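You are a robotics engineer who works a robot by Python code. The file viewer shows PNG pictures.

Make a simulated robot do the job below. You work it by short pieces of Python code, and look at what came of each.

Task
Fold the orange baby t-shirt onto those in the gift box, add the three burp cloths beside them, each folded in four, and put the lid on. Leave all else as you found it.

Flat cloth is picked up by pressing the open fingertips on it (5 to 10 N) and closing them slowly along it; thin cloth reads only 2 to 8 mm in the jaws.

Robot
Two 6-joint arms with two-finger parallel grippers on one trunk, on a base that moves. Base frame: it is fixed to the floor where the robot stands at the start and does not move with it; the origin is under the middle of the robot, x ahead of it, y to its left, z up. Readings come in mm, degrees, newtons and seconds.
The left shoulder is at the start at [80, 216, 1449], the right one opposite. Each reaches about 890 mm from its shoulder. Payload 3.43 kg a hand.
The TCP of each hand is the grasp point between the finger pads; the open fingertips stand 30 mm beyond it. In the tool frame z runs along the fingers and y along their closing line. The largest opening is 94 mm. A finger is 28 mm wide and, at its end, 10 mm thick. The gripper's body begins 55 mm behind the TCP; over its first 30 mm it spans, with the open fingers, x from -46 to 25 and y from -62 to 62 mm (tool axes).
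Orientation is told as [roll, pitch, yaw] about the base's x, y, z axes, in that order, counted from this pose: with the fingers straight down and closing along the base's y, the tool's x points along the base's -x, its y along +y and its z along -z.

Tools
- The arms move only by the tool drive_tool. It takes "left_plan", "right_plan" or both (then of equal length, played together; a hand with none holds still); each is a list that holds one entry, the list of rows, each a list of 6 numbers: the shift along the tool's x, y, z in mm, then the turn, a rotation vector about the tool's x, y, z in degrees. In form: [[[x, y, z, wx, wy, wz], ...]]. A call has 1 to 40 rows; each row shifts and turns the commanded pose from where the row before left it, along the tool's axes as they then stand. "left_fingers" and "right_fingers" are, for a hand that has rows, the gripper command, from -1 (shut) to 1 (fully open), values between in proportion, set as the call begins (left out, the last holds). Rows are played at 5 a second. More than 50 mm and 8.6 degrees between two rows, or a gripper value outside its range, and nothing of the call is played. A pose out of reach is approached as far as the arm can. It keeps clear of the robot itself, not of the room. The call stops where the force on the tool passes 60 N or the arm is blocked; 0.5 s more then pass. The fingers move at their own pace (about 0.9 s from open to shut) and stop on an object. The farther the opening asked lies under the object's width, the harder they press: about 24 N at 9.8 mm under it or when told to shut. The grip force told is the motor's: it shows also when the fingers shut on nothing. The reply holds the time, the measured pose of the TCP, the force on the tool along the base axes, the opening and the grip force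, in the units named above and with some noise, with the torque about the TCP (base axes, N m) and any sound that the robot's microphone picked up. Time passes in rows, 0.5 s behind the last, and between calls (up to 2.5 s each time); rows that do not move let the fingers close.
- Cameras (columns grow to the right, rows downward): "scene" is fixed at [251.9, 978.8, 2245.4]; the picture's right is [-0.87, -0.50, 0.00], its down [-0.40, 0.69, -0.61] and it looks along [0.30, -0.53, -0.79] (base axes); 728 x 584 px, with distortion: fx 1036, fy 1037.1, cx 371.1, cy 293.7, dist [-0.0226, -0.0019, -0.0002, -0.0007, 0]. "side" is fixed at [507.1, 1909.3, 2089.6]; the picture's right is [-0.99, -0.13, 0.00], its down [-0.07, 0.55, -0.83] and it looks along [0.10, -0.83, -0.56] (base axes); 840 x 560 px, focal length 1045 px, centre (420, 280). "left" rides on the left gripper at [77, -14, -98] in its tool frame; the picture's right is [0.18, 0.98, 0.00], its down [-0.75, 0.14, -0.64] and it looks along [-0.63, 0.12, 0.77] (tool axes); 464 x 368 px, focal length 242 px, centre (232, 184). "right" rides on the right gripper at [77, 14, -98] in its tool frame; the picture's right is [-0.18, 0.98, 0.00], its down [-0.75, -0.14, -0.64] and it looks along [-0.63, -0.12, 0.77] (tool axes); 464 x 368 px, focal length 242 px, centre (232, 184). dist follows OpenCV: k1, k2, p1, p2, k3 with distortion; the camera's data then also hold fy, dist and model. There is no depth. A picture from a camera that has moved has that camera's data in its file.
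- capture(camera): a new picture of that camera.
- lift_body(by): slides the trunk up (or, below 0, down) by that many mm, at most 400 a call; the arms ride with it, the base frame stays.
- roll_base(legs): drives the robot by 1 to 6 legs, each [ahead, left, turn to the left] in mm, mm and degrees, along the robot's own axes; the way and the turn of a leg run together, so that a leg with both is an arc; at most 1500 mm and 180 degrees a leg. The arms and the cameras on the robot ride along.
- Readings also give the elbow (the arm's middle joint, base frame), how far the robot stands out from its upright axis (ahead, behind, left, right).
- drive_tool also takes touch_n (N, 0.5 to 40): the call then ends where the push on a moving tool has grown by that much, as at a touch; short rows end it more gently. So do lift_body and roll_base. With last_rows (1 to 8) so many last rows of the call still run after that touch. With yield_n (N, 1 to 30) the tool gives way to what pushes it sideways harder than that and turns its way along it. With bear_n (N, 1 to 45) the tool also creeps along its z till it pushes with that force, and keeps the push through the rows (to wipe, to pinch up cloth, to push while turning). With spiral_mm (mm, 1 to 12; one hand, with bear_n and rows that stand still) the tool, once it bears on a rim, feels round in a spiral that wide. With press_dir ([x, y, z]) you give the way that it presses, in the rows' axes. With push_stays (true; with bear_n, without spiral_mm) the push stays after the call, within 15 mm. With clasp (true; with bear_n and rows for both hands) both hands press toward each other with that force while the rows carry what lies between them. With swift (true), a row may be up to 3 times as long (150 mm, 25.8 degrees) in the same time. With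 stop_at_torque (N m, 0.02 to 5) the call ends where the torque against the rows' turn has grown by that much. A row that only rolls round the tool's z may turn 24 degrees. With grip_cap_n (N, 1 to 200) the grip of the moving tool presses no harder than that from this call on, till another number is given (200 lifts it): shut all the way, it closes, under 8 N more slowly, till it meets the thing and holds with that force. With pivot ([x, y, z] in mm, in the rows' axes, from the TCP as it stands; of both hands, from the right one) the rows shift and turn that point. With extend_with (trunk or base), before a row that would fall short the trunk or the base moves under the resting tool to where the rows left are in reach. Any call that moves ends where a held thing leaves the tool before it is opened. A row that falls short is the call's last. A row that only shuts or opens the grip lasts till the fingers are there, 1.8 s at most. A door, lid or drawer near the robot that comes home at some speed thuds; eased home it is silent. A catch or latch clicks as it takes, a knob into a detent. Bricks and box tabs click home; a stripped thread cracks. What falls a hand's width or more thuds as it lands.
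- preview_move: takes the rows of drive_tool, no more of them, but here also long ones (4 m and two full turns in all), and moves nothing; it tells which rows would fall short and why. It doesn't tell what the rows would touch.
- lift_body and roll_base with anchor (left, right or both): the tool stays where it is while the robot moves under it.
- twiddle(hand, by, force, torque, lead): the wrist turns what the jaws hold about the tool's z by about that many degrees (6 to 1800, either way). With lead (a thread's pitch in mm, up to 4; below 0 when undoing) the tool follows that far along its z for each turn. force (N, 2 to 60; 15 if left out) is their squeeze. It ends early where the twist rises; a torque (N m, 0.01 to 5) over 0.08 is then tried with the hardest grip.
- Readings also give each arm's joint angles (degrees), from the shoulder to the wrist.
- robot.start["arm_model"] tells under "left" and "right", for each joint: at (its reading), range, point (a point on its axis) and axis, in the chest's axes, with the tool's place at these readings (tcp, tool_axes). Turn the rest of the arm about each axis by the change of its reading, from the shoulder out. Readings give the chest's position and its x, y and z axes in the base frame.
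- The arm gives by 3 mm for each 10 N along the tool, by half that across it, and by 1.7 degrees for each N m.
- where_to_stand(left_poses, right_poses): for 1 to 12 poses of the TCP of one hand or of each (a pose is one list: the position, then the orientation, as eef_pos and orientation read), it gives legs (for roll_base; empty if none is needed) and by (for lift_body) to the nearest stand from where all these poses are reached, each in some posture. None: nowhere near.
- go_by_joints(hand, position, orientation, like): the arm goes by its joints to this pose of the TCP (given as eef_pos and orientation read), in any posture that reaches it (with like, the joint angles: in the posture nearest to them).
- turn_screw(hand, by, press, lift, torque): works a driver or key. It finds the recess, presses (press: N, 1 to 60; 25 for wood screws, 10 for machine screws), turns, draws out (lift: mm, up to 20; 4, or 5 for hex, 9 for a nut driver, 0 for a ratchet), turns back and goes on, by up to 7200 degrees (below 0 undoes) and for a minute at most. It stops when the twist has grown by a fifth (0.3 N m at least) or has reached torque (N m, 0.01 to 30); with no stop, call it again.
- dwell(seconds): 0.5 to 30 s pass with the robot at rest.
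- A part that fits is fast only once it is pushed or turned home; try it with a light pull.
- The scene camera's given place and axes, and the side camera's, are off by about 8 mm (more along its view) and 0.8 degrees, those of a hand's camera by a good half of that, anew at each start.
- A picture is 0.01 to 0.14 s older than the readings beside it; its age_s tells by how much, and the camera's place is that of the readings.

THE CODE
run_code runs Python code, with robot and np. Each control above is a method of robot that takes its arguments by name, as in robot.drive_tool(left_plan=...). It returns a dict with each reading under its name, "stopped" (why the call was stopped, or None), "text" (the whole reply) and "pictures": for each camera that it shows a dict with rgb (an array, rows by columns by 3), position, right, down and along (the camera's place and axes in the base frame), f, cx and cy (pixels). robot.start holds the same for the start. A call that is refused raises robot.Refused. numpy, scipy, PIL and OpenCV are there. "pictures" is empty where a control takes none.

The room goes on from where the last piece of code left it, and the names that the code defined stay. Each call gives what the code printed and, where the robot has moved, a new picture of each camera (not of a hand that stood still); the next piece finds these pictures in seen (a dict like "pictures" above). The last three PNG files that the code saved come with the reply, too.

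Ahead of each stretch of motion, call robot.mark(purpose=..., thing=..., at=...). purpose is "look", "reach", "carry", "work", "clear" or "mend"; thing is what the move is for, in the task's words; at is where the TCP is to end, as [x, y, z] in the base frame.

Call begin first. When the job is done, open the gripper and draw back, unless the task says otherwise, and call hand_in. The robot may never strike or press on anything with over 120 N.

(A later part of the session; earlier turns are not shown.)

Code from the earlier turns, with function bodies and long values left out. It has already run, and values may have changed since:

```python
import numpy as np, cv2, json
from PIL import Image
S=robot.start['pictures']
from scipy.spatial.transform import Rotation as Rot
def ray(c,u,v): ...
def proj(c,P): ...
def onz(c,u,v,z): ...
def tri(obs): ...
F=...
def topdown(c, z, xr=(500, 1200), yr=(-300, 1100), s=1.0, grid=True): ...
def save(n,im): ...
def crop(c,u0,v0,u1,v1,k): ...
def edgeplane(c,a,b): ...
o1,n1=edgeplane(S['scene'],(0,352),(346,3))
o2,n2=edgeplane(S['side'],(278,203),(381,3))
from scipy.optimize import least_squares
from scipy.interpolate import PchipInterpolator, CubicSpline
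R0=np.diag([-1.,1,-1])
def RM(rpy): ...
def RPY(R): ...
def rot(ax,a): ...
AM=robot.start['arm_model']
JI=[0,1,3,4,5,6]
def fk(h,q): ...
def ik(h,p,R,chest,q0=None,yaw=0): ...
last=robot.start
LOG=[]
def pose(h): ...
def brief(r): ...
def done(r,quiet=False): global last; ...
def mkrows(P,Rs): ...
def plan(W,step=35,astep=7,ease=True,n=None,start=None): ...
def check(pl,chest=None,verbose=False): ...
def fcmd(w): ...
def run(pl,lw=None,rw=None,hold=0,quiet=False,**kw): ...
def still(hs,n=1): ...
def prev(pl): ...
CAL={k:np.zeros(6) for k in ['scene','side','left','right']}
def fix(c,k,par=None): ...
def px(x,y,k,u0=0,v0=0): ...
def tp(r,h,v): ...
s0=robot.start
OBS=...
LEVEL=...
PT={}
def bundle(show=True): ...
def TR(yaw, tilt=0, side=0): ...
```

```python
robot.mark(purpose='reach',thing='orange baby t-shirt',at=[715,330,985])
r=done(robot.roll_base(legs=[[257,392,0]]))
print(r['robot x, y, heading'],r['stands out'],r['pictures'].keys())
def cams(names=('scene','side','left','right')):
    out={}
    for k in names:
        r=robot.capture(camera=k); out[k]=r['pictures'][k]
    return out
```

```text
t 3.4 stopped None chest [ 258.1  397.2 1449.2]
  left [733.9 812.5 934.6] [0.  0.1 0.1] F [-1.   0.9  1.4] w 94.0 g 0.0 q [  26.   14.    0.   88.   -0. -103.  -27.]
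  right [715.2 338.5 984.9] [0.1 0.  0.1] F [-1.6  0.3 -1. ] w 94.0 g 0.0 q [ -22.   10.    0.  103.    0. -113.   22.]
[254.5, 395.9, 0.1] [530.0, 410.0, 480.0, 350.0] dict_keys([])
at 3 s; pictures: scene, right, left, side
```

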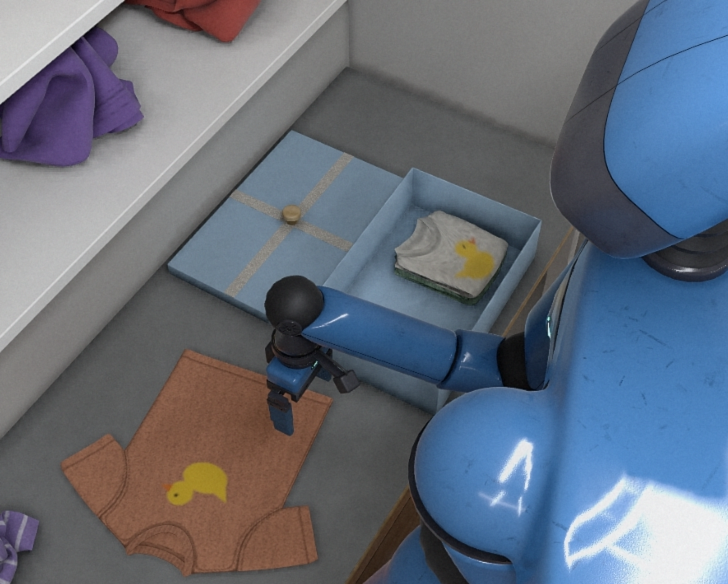

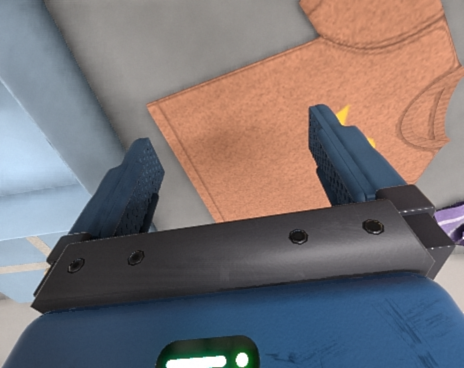

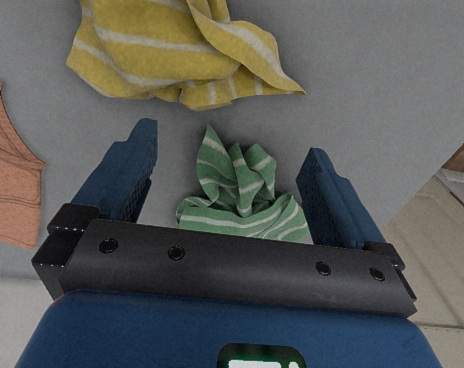

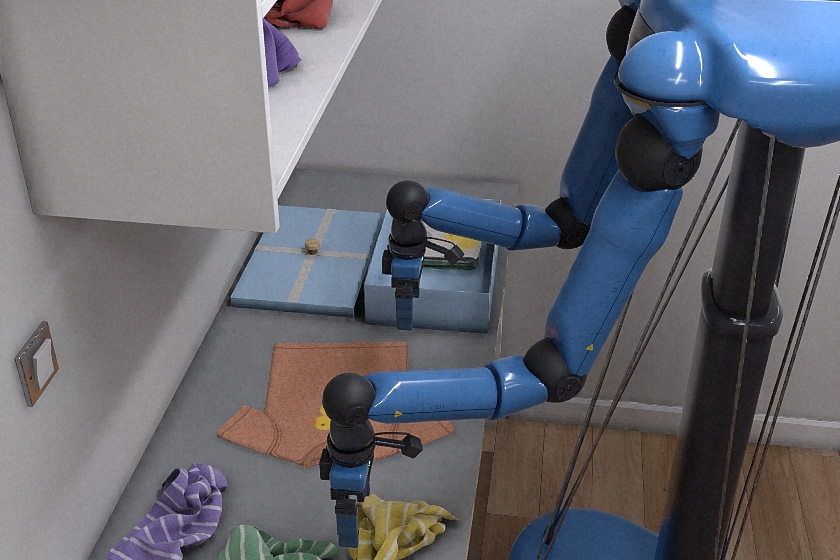

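```python
P1=dict(seen); r1=last
save('a',crop(P1['right'],100,0,464,240,4))
save('b',np.hstack([crop(P1['scene'],245,350,315,450,6),crop(P1['side'],310,455,380,555,6),crop(P1['side'],370,250,440,350,6)]))
save('c',crop(P1['left'],0,0,464,300,3))
for h,k in [('right','scene'),('left','side'),('right','side')]:
    print(h,k,proj(fix(P1[k],k),tp(r1,h,[0,55,30])))
for n in ['hem r','sl r2','neck l','box nr bot']: print(n,proj(fix(P1['right'],'right'),PT[n]))
for n in ['sl l1','neck l']: print(n,proj(fix(P1['left'],'left'),PT[n]))
```

```text
right scene [[281.7 431.9]]
left side [[348.5 546.4]]
right side [[403.9 329.1]]
hem r [[144.6 102.6]]
sl r2 [[298.7  -2.4]]
neck l [[450.3 142. ]]
box nr bot [[ -5.2 -76.3]]
sl l1 [[ 32.6 248.3]]
neck l [[ 44.7 165.6]]
at 3 s; pictures: a.png, b.png, c.png
```

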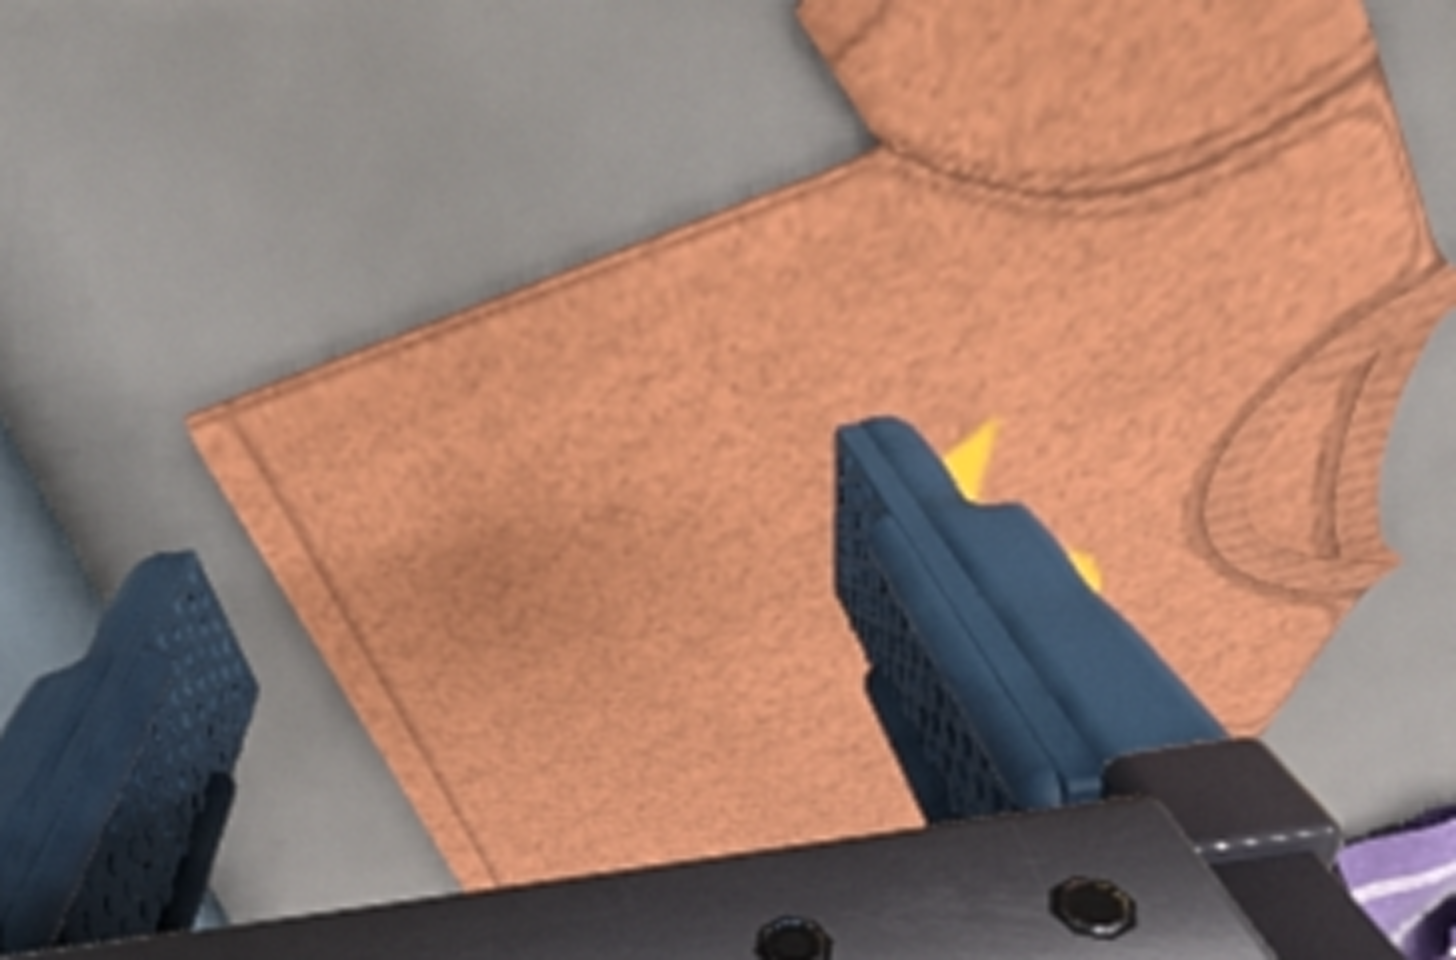

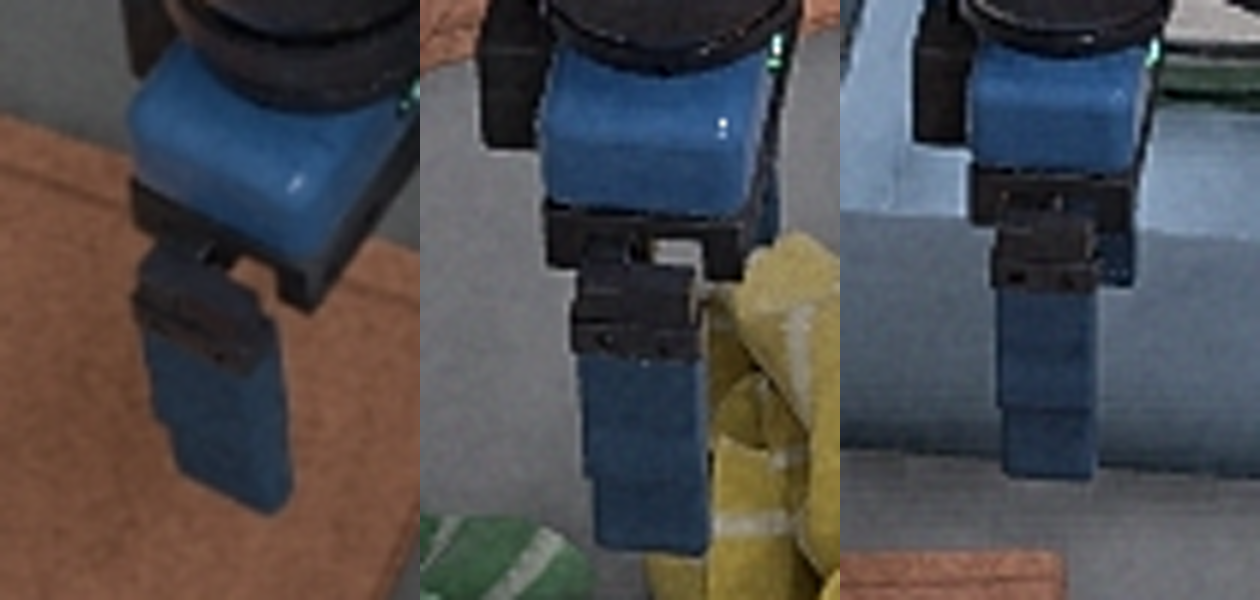

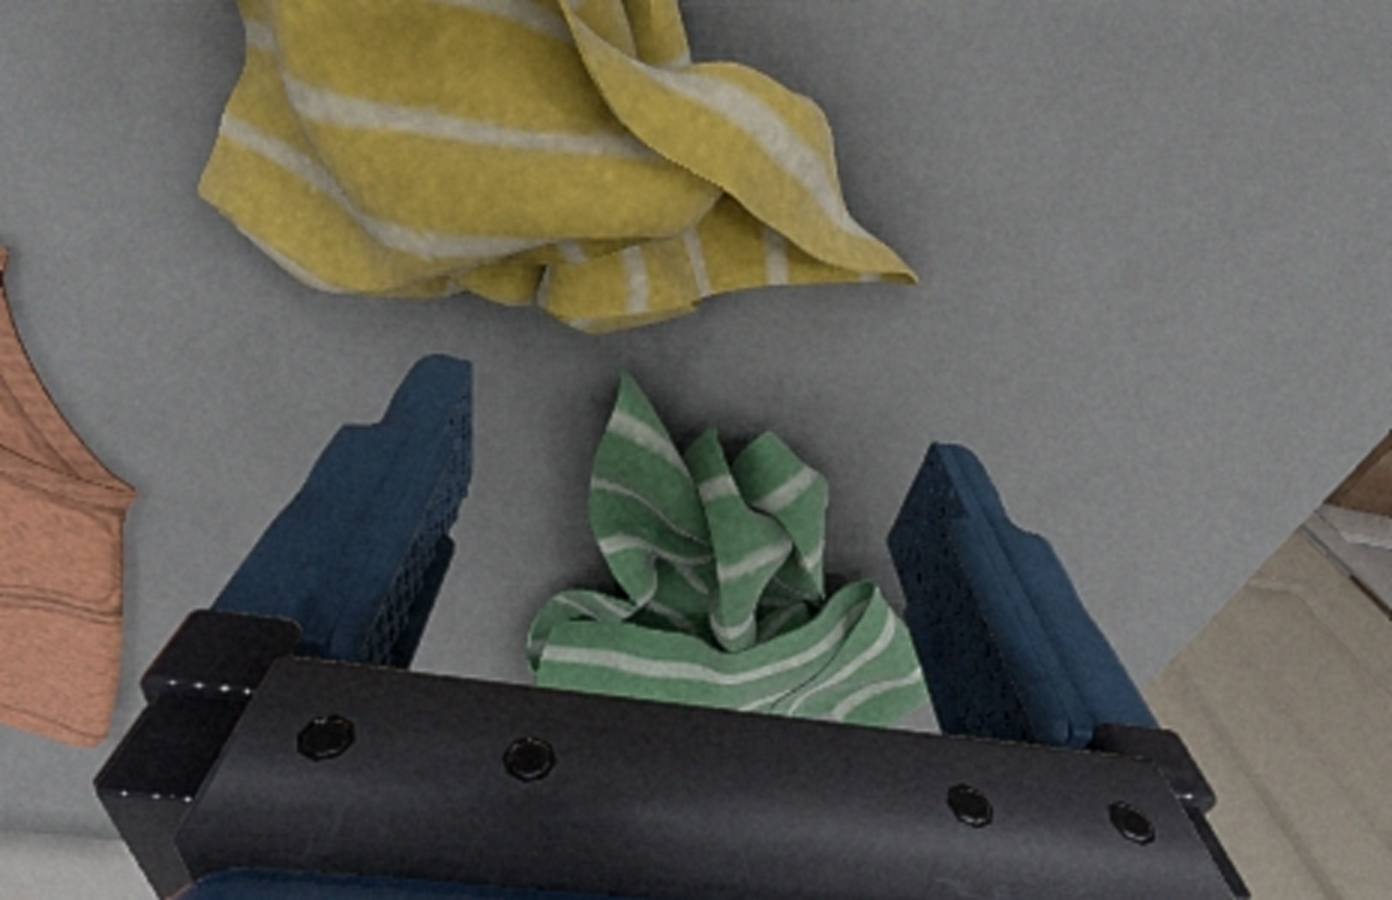

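```python
OBS+=[('right',P1['right'],'hem r',*px(187,417,4,100,0),.7),('right',P1['right'],'neck l',*px(1400,561,4,100,0),.8),('right',P1['right'],'sl r2',*px(797,10,4,100,0),1.5),
('left',P1['left'],'neck l',*px(136,494,3),.8),('left',P1['left'],'sl l1',*px(103,745,3),1.5),
('scene',P1['scene'],tp(r1,'right',[0,55,30]),*px(228,497,6,245,350),.7),('side',P1['side'],tp(r1,'left',[0,55,30]),*px(231,553,6,310,455),.7),('side',P1['side'],tp(r1,'right',[0,55,30]),*px(208,479,6,370,250),.7)]
bundle()
def C(k,src=None): return fix((src or seen)[k],k)
H0=(PT['hem l']+PT['hem r'])/2; bv=PT['hem l']-PT['hem r']; bv[2]=0; print('width',np.linalg.norm(bv)); bv/=np.linalg.norm(bv); av=np.array([-bv[1],bv[0],0])
print(H0,av.round(3).tolist(),np.degrees(np.arctan2(bv[1],bv[0])))
for n in ['sl l1','sl l2','sl r1','sl r2','neck l']: print(n,(PT[n]-H0)@av,(PT[n]-H0)@bv)
save('td',topdown(C('scene',S),PT['eye'][2],(550,1100),(150,700),2.2))
save('td2',topdown(C('scene',S),840,(550,870),(-250,200),2.5))
```

```text
scene [-0.16, 0.56, -0.04, 1.77, -0.96, 3.41]
side [-0.18, 0.34, -0.11, 1.23, -0.8, 5.25]
left [0.0, -0.02, -0.23, -0.51, -1.0, -5.4]
right [-0.22, -0.2, 0.56, 0.93, 3.07, -0.13]
box fl [ 825.  -208.5  896.1]; box fr [ 571.9 -209.2  896.2]; box nl [826.2 173.5 896.2]; box nl bot [828.3 171.4 796.5]; box nr [574.1 172.5 896.2]; box nr bot [572.9 174.7 800.9]; eye [851.9 496.9 801.3]; hem l [995.9 270.9 801.2]; hem r [732.3 232.4 801.4]; lid nl [1121.   146.9  819.1]; lid nr [854.5 153.3 819.1]; neck l [858.2 609.7 800.9]; sl l1 [1038.7  542.5  801.3]; sl l2 [1006.4  463.2  801.2]; sl r1 [611.  478.  801.1]; sl r2 [666.9 412.9 801.5]; stack eye [ 680.5 -134.9  837.6]; 
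rms 0.474377883077283 []
width 266.32851472404525
[864.1 251.6 801.3] [-0.144, 0.99, 0.0] 8.306767816027515
sl l1 262.63405131488344 214.7978087844546
sl l2 188.79410107540082 171.3731440452144
sl r1 260.55764738143694 -217.74644648450794
sl r2 188.0434629748623 -171.84501514899992
neck l 355.2002523669446 45.94166850905216
at 3 s; pictures: td.png, td2.png
```

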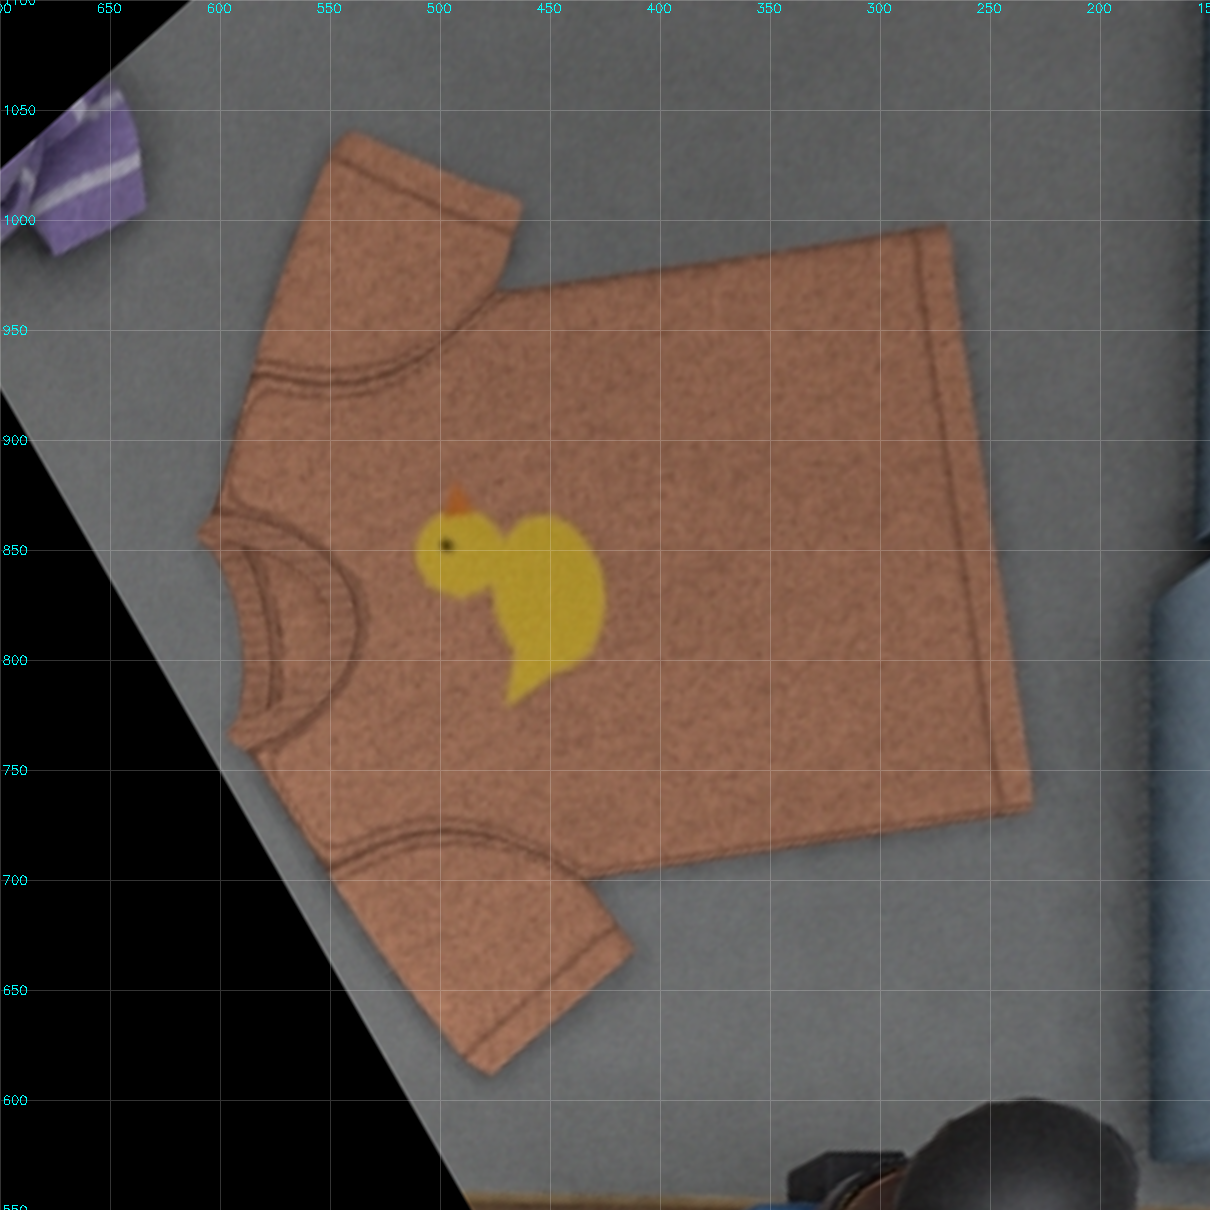

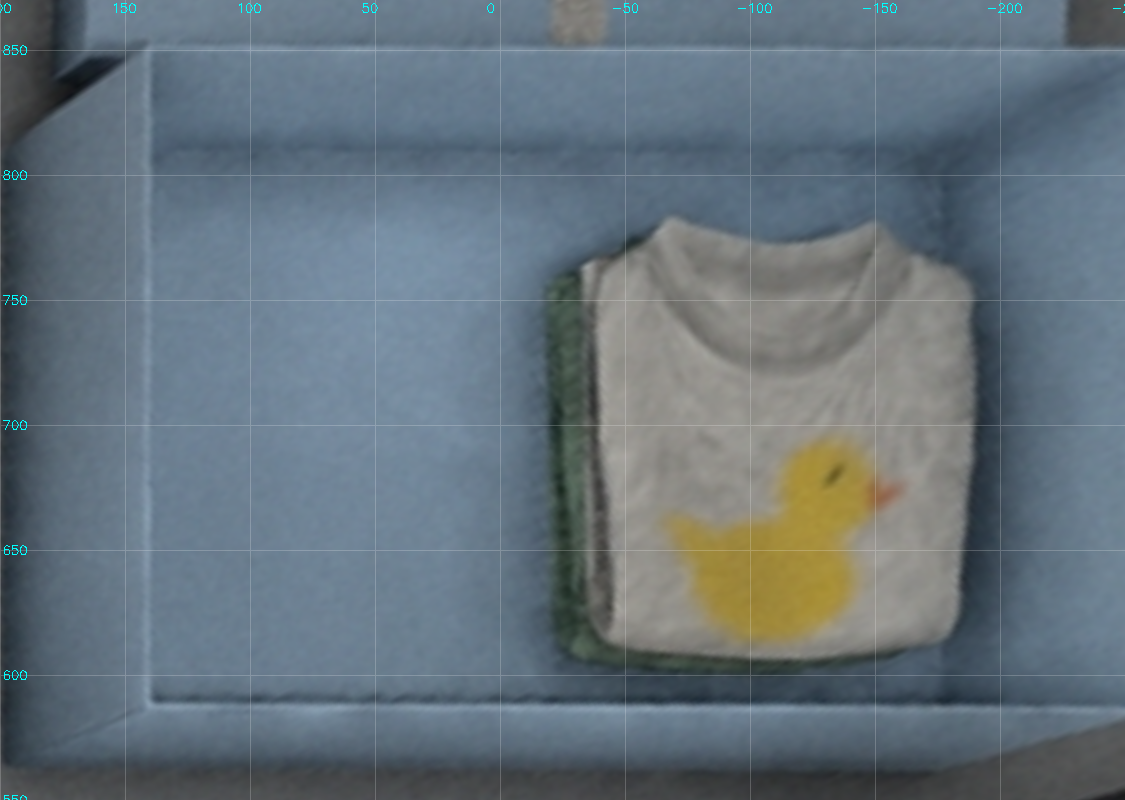

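```python
ZT=800.
def T(tip,R): return (np.array(tip,float)-30*R[:,2],R)   # waypoint from fingertip place
def tip(h):
    p,R=pose(h); return p+30*R[:,2]
gl=H0+317*av-73*bv; gr=H0+16*av-73*bv
RL=TR(-81.7);RR=TR(98.3)
pl=plan({'left':[T([gl[0],gl[1]+45,880],TR(-68)),T([gl[0],gl[1],808],RL)],
         'right':[T([gr[0]-8,gr[1]+8,870],TR(85)),T([gr[0],gr[1],808],RR)]})
check(pl)
robot.mark(purpose='reach',thing='orange baby t-shirt',at=[float(gl[0]),float(gl[1]),838])
run(pl,lw=42,rw=42)
```

```text
left rows 17 max err 0.0 at 14 lowest elbow [ 427.   612.6 1096.4] q min [  -8.    8.    0.   77.   -0. -103.  -74.] max [ 26.  14.   0.  93.   0. -87. -27.]
right rows 17 max err 0.0 at 2 lowest elbow [ 432.   220.5 1099.4] q min [ -22.   10.    0.   66.   -0. -113.  -89.] max [ -9.  18.   0. 103.   0. -84.  22.]
t 7.2 stopped None chest [ 257.1  395.7 1449.2]
  left [745.6 553.8 838.8] [ -0.1  -0.1 -81.6] F [-0.1 -1.7  1.1] w 42.5 g 0.1 q [ -8.  10.   0.  77.   0. -87. -74.]
  right [789.2 255.6 838.3] [ 0.2 -0.1 98.3] F [-1.3  1.3  0.6] w 42.0 g 0.0 q [ -9.  18.   0.  66.   0. -84. -89.]
   left joints allow a turn about the tool's z of: [90.0, -240.0] | right joints allow a turn about the tool's z of: [260.0, -80.0]
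at 7 s; pictures: scene, right, left, side
```

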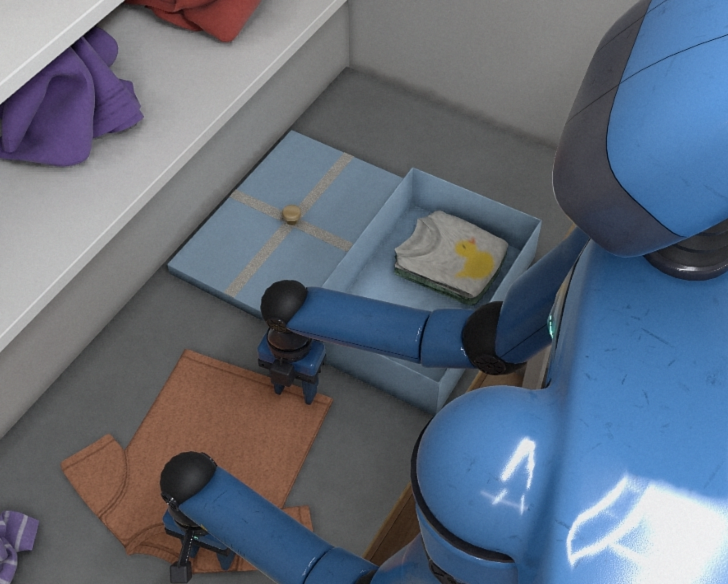

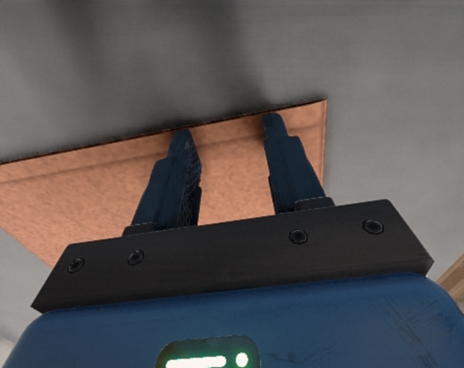

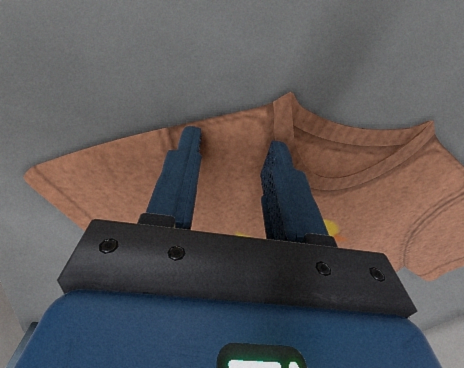

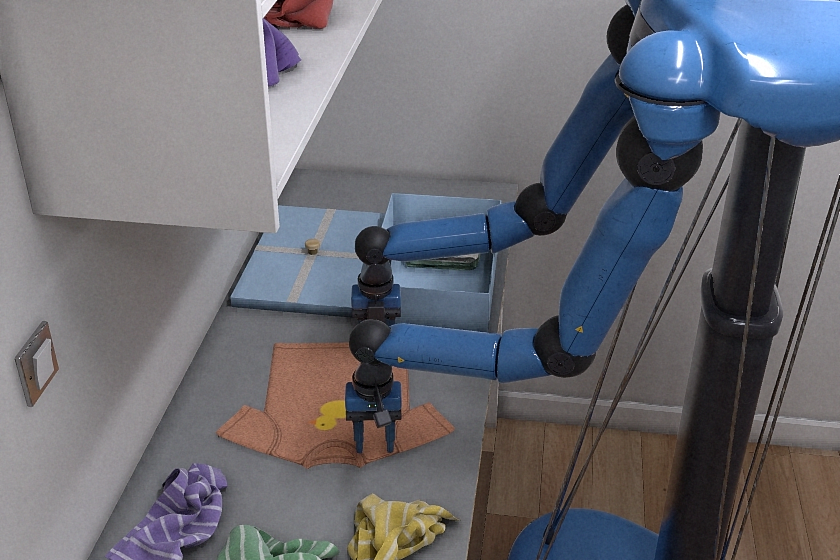

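```python
P2=dict(seen); r2=last
robot.mark(purpose='work',thing='orange baby t-shirt',at=[float(gl[0]),float(gl[1]),830])
run(still(['left','right'],5),bear_n=8)
c=last['pictures']
save('a',np.vstack([crop(c['right'],60,60,360,200,5),crop(c['left'],100,70,400,210,5)]))
```

```text
t 8.5 stopped None chest [ 253.8  395.6 1449.4]
  left [744.7 553.8 831.8] [  0.2  -0.2 -81.4] F [0.1 1.3 8.1] w 42.5 g 0.1 q [ -8.  10.   0.  75.   0. -85. -74.]
  right [788.9 255.5 832.9] [-0.1  0.1 98.2] F [-0.7 -0.2  8.3] w 42.1 g 0.1 q [ -9.  18.   0.  64.   0. -82. -89.]
   left joints allow a turn about the tool's z of: [90.0, -240.0] | right joints allow a turn about the tool's z of: [260.0, -80.0]
Traceback (most recent call last):
  File "code10", line 6, in <module>
    save('a',np.vstack([crop(c['right'],60,60,360,200,5),crop(c['left'],100,70,400,210,5)]))
                             ~^^^^^^^^^
KeyError: 'right'
at 9 s; pictures: scene, right, left, side
```

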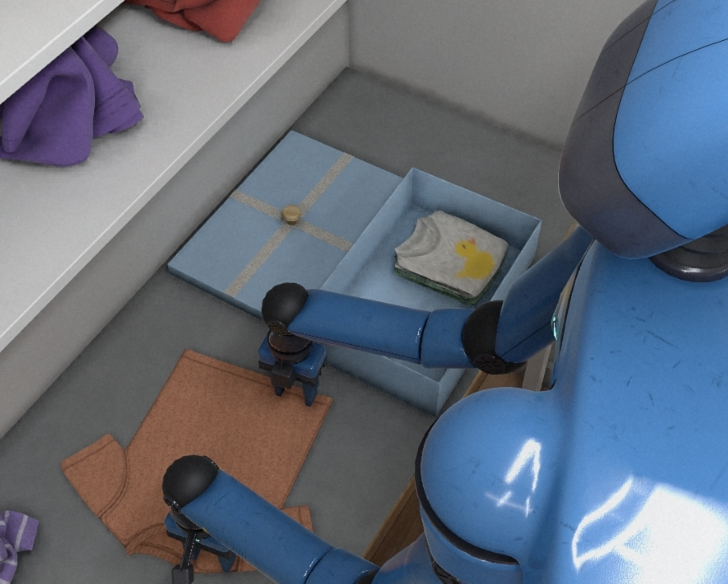

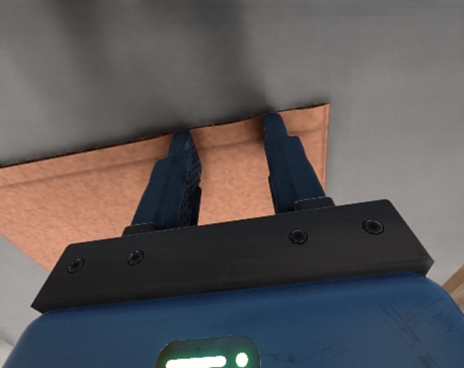

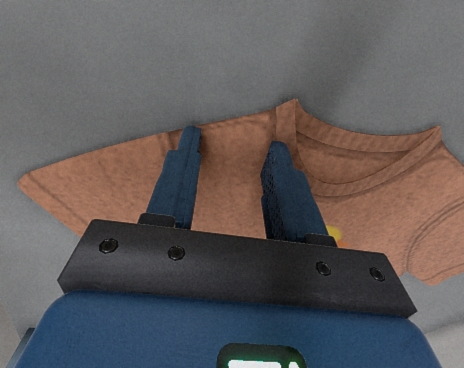

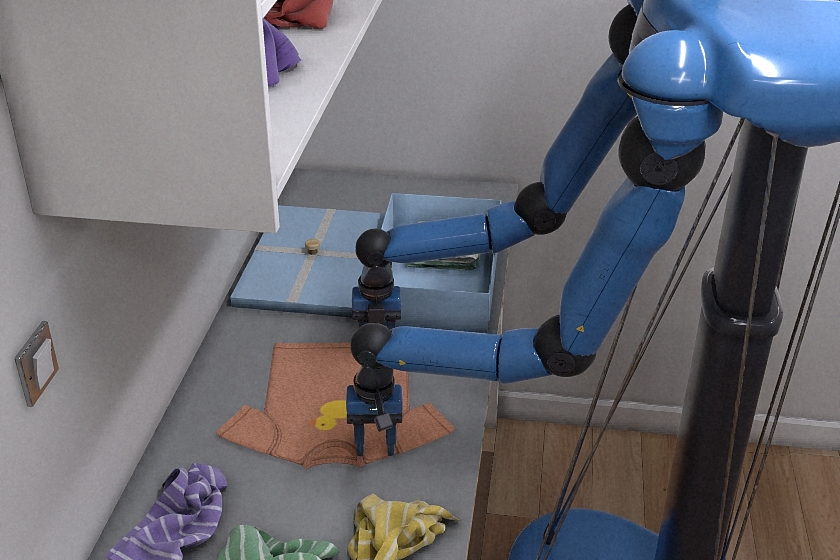

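```python
ZT=801.
run(still(['left','right'],6),lw=0,rw=0,bear_n=8,grip_cap_n=30)
c=cams(['left','right'])
save('a',np.vstack([crop(c['right'],60,60,360,200,5),crop(c['left'],100,70,400,210,5)]))
```

```text
t 14.8 stopped None chest [ 254.7  395.6 1449.2]
  left [745.8 553.3 832. ] [  0.3   0.  -81.9] F [ 2.9 -0.7  6. ] w 6.9 g 3.2 q [ -8.  10.   0.  75.   0. -85. -74.]
  right [789.5 255.9 832.9] [-0.5  0.  98.3] F [-2.7  0.4 10.1] w 6.7 g 4.4 q [ -9.  18.   0.  64.   0. -82. -89.]
   left joints allow a turn about the tool's z of: [90.0, -240.0] | right joints allow a turn about the tool's z of: [260.0, -80.0]
at 15 s; pictures: scene, right, left, side, a.png
```

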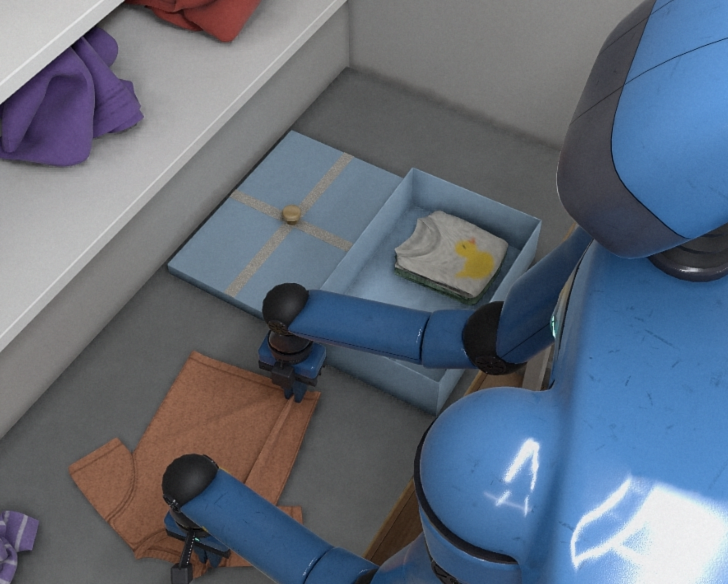

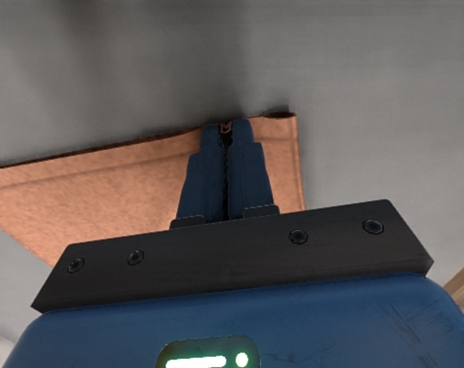

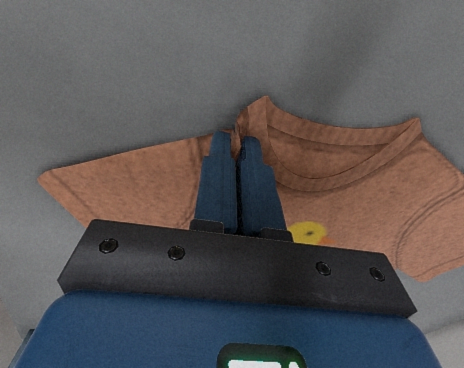

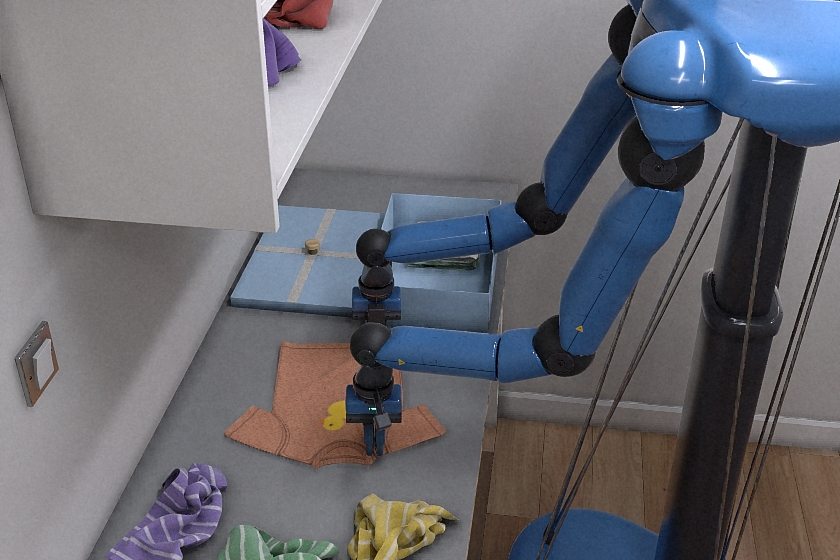

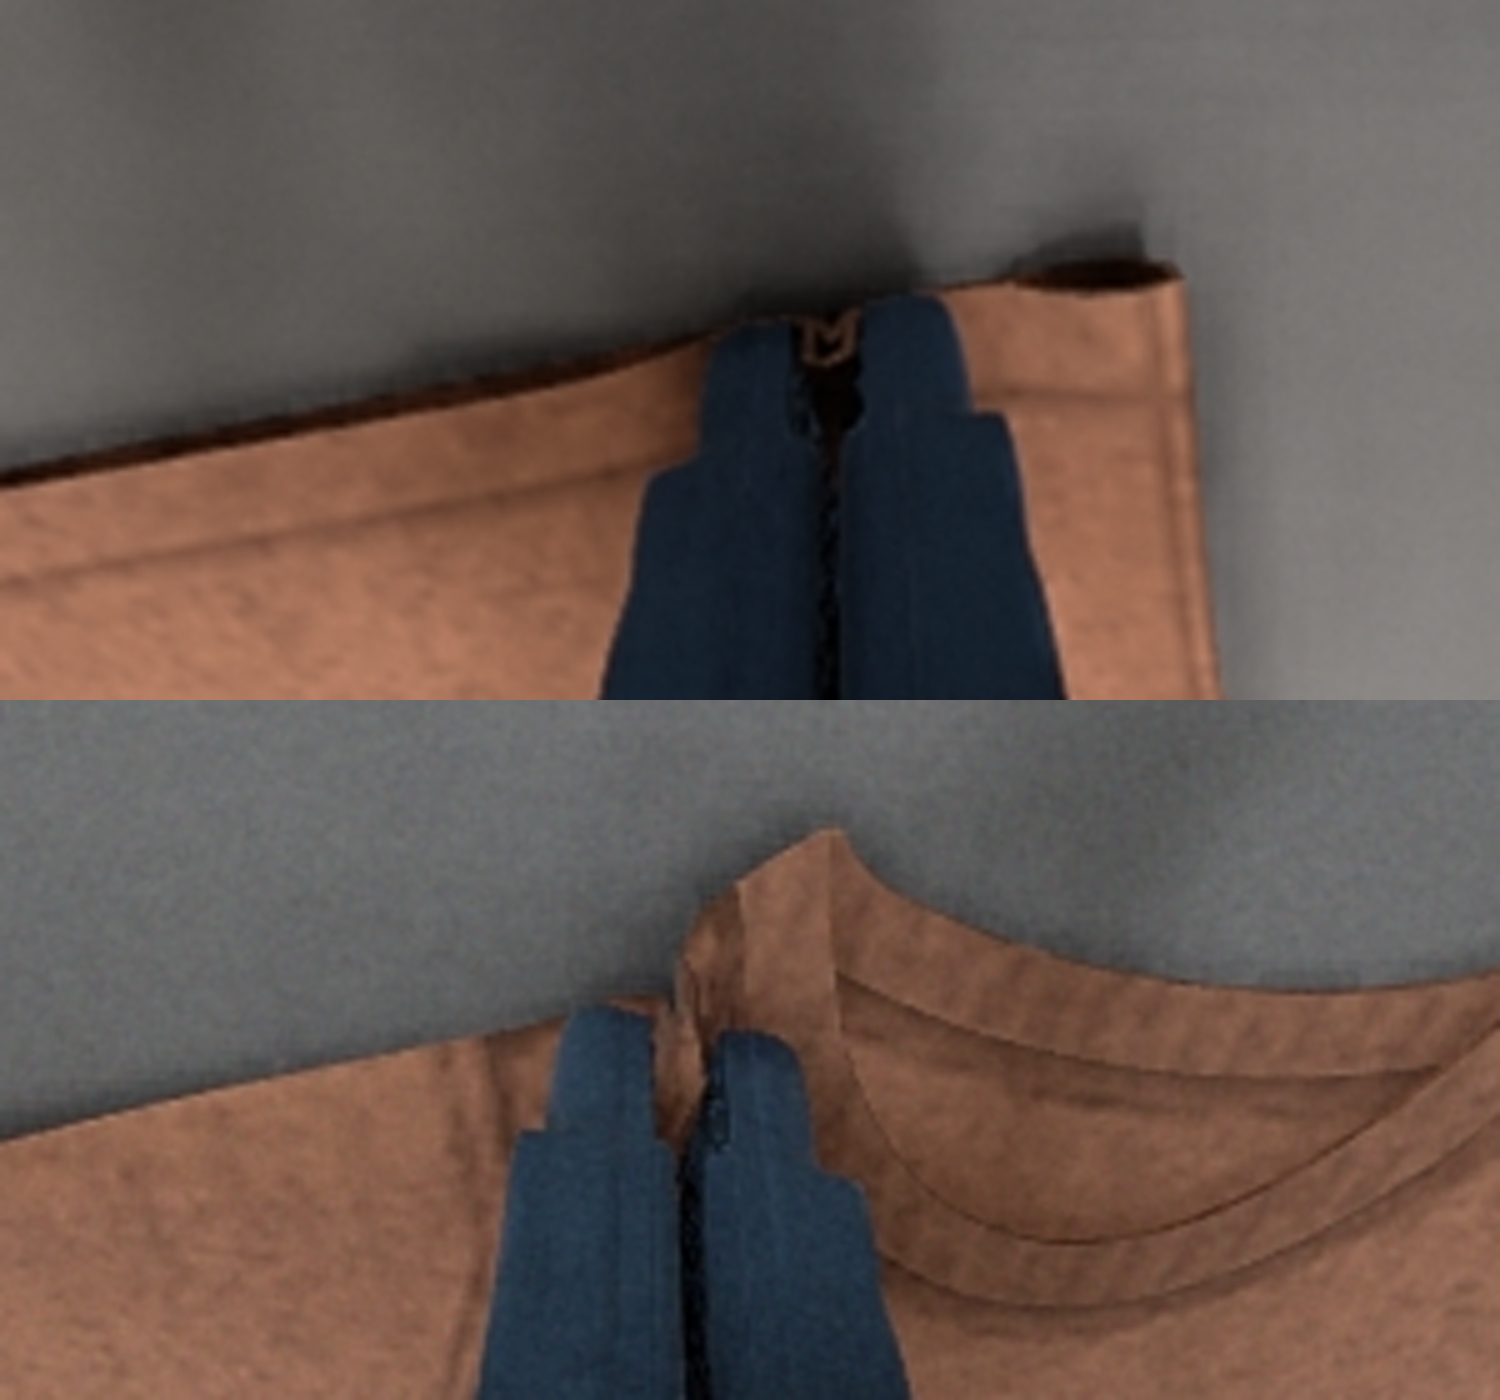

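```python
def tilts(h,tp_,yaw,chest,side=0):
    ok=[t for t in range(-30,81,5) if ik(h,*T(tp_,TR(yaw,t,side)),np.array(chest,float))[1]<1]
    return (min(ok),max(ok)) if ok else None
for H in [1300,1350,1449,1504]:
    print(H,[((x,z),tilts('right',[x,255,z],90,[257,396,H])) for x,z in [(620,1090),(660,1100),(700,1100),(700,1000),(760,940),(890,812),(620,802)]])
```

```text
1300 [((620, 1090), None), ((660, 1100), None), ((700, 1100), None), ((700, 1000), (70, 80)), ((760, 940), (25, 80)), ((890, 812), (-15, 80)), ((620, 802), (0, 80))]
1350 [((620, 1090), None), ((660, 1100), None), ((700, 1100), None), ((700, 1000), (30, 80)), ((760, 940), (15, 80)), ((890, 812), (-10, 80)), ((620, 802), (-10, 80))]
1449 [((620, 1090), (65, 80)), ((660, 1100), (60, 80)), ((700, 1100), (30, 80)), ((700, 1000), (10, 80)), ((760, 940), (-5, 80)), ((890, 812), (5, 80)), ((620, 802), (-30, 80))]
1504 [((620, 1090), (20, 80)), ((660, 1100), (20, 80)), ((700, 1100), (20, 80)), ((700, 1000), (0, 80)), ((760, 940), (-30, 80)), ((890, 812), (15, 60)), ((620, 802), (-30, 80))]
at 15 s; pictures: none, as the robot has not moved
```

```python
robot.mark(purpose='work',thing='orange baby t-shirt',at=[640,555,1125])
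run(still(['left','right'],1),lw=0,rw=0,grip_cap_n=200)
r=done(robot.lift_body(by=55))
c=cams(['left','right'])
save('a',np.vstack([crop(c['right'],60,60,360,200,5),crop(c['left'],100,70,400,210,5)]))
```

```text
t 15.1 stopped None chest [ 254.8  395.8 1449.2]
  left [745.9 553.3 831.9] [  0.3   0.  -81.9] F [ 2.7 -0.6  7.1] w 7.0 g 3.5 q [ -8.  10.   0.  75.   0. -85. -74.]
  right [789.5 255.9 832.9] [-0.5  0.  98.2] F [-2.1  0.5  9.1] w 6.6 g 4.1 q [ -9.  18.   0.  64.   0. -82. -89.]
   left joints allow a turn about the tool's z of: [90.0, -240.0] | right joints allow a turn about the tool's z of: [260.0, -80.0]
t 16.8 stopped None chest [ 256.6  395.6 1504.5]
  left [745.2 553.7 882.6] [  0.    0.1 -81.9] F [-0.8  0.   0.8] w 3.6 g 24.2 q [ -8.  10.   0.  74.   0. -85. -74.]
  right [788.4 256.  883. ] [-0.2  0.  98.3] F [-2.1 -0.4 -0.5] w 3.5 g 24.1 q [ -9.  18.   0.  63.   0. -81. -89.]
at 17 s; pictures: scene, right, left, side, a.png
```

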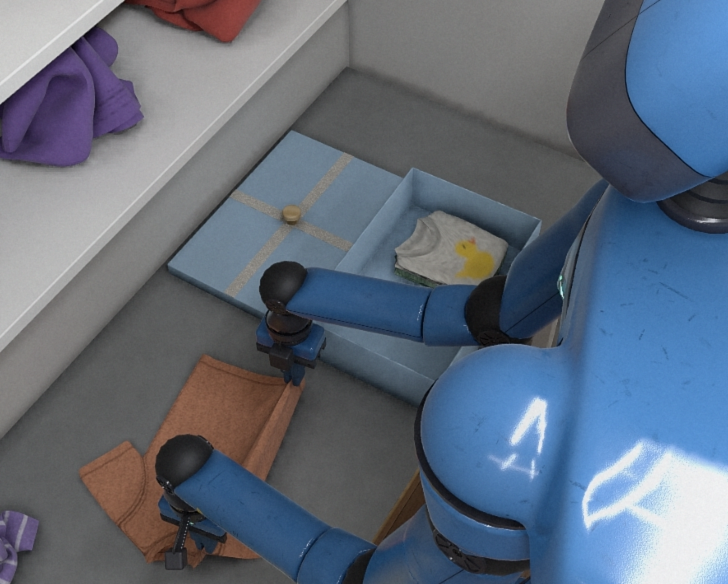

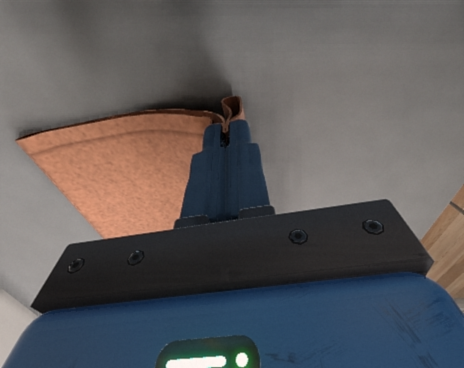

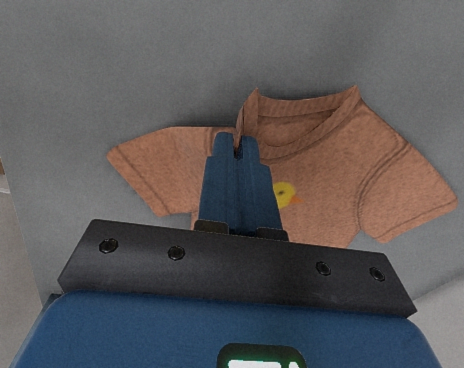

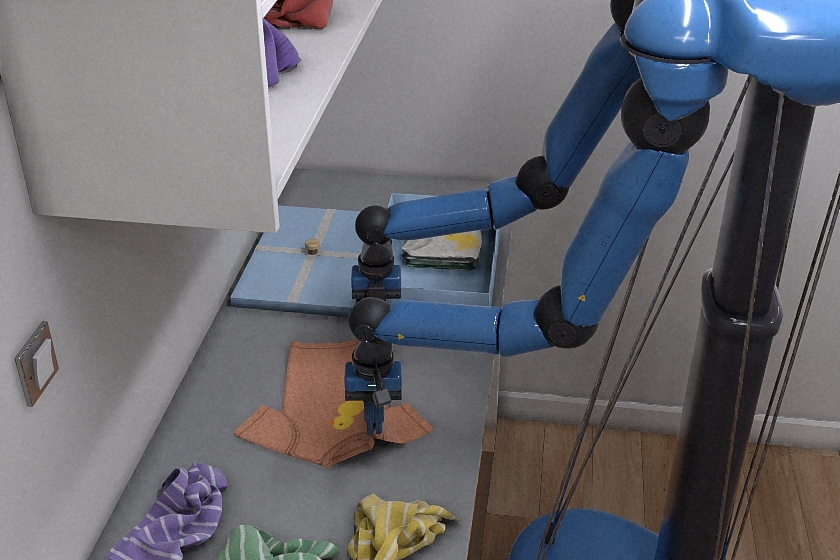

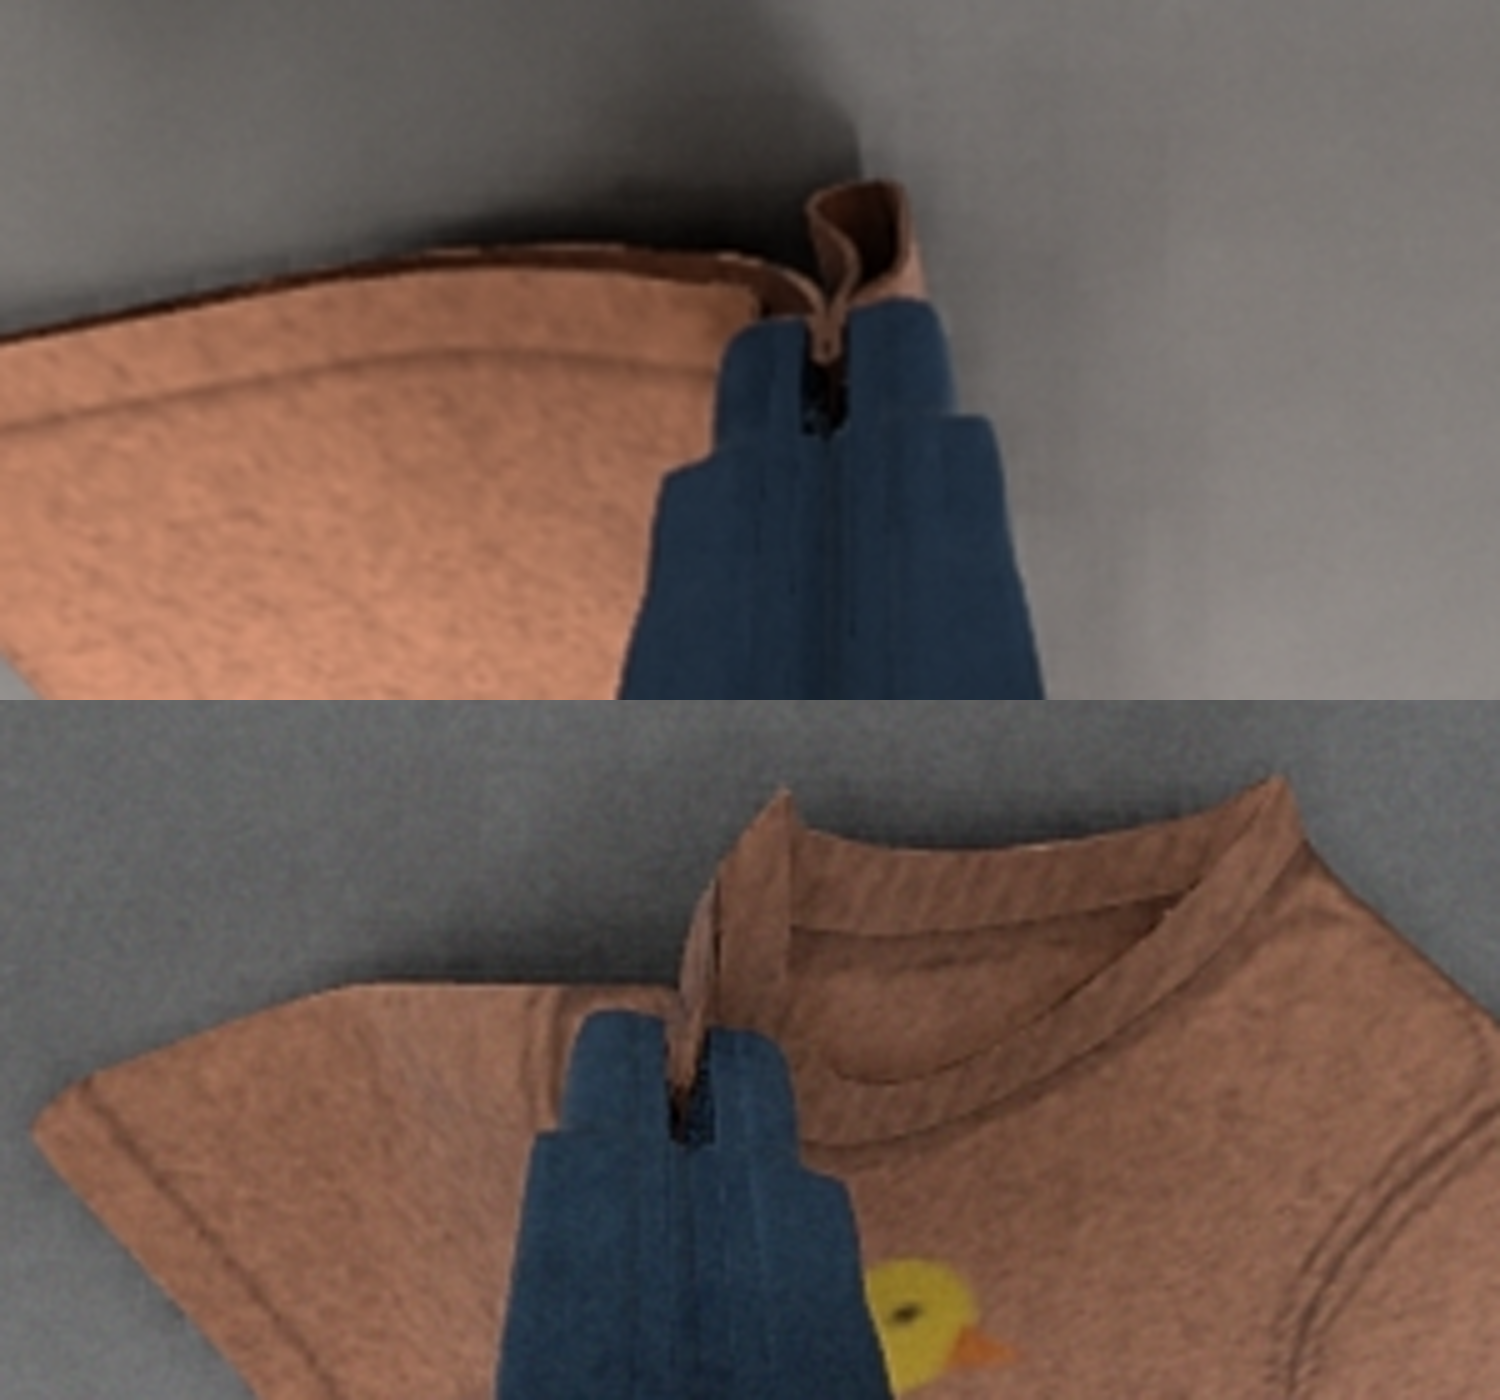

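```python
pl=plan({'left':[T([742,555,965],TR(-84,8)),T([700,562,1062],TR(-88,22)),T([628,565,1098],TR(-90,27))],
         'right':[T([774,256,965],TR(96,8)),T([711,261,1062],TR(92,22)),T([628,264,1098],TR(90,27))]},step=25)
check(pl)
run(pl,hold=2)
```

```text
left rows 15 max err 0.0 at 15 lowest elbow [ 334.6  611.7 1140.4] q min [ -14.  -20.    0.   74.   -6. -101.  -80.] max [ -8.  10.   0. 146.  -0. -85. -74.]
right rows 15 max err 0.0 at 14 lowest elbow [ 335.8  179.7 1140.4] q min [ -24.  -18.    0.   63.  -11. -102.  -89.] max [ -9.  18.   0. 144.  -0. -81. -70.]
t 20.5 stopped None chest [ 257.4  395.7 1504.5]
  left [ 614.6  565.  1124.1] [ 26.9   0.  -89.9] F [ 0.7 -0.3 -1. ] w 3.6 g 23.9 q [ -14.  -20.    0.  146.   -6. -100.  -78.]
  right [ 615.9  263.7 1125.5] [-27.    0.1  90. ] F [ 0.6 -1.2 -0.5] w 3.5 g 24.0 q [ -24.  -17.    0.  144.  -11. -102.  -70.]
   left joints allow a turn about the tool's z of: [90.0, -250.0] | right joints allow a turn about the tool's z of: [240.0, -100.0]
at 21 s; pictures: scene, right, left, side
```

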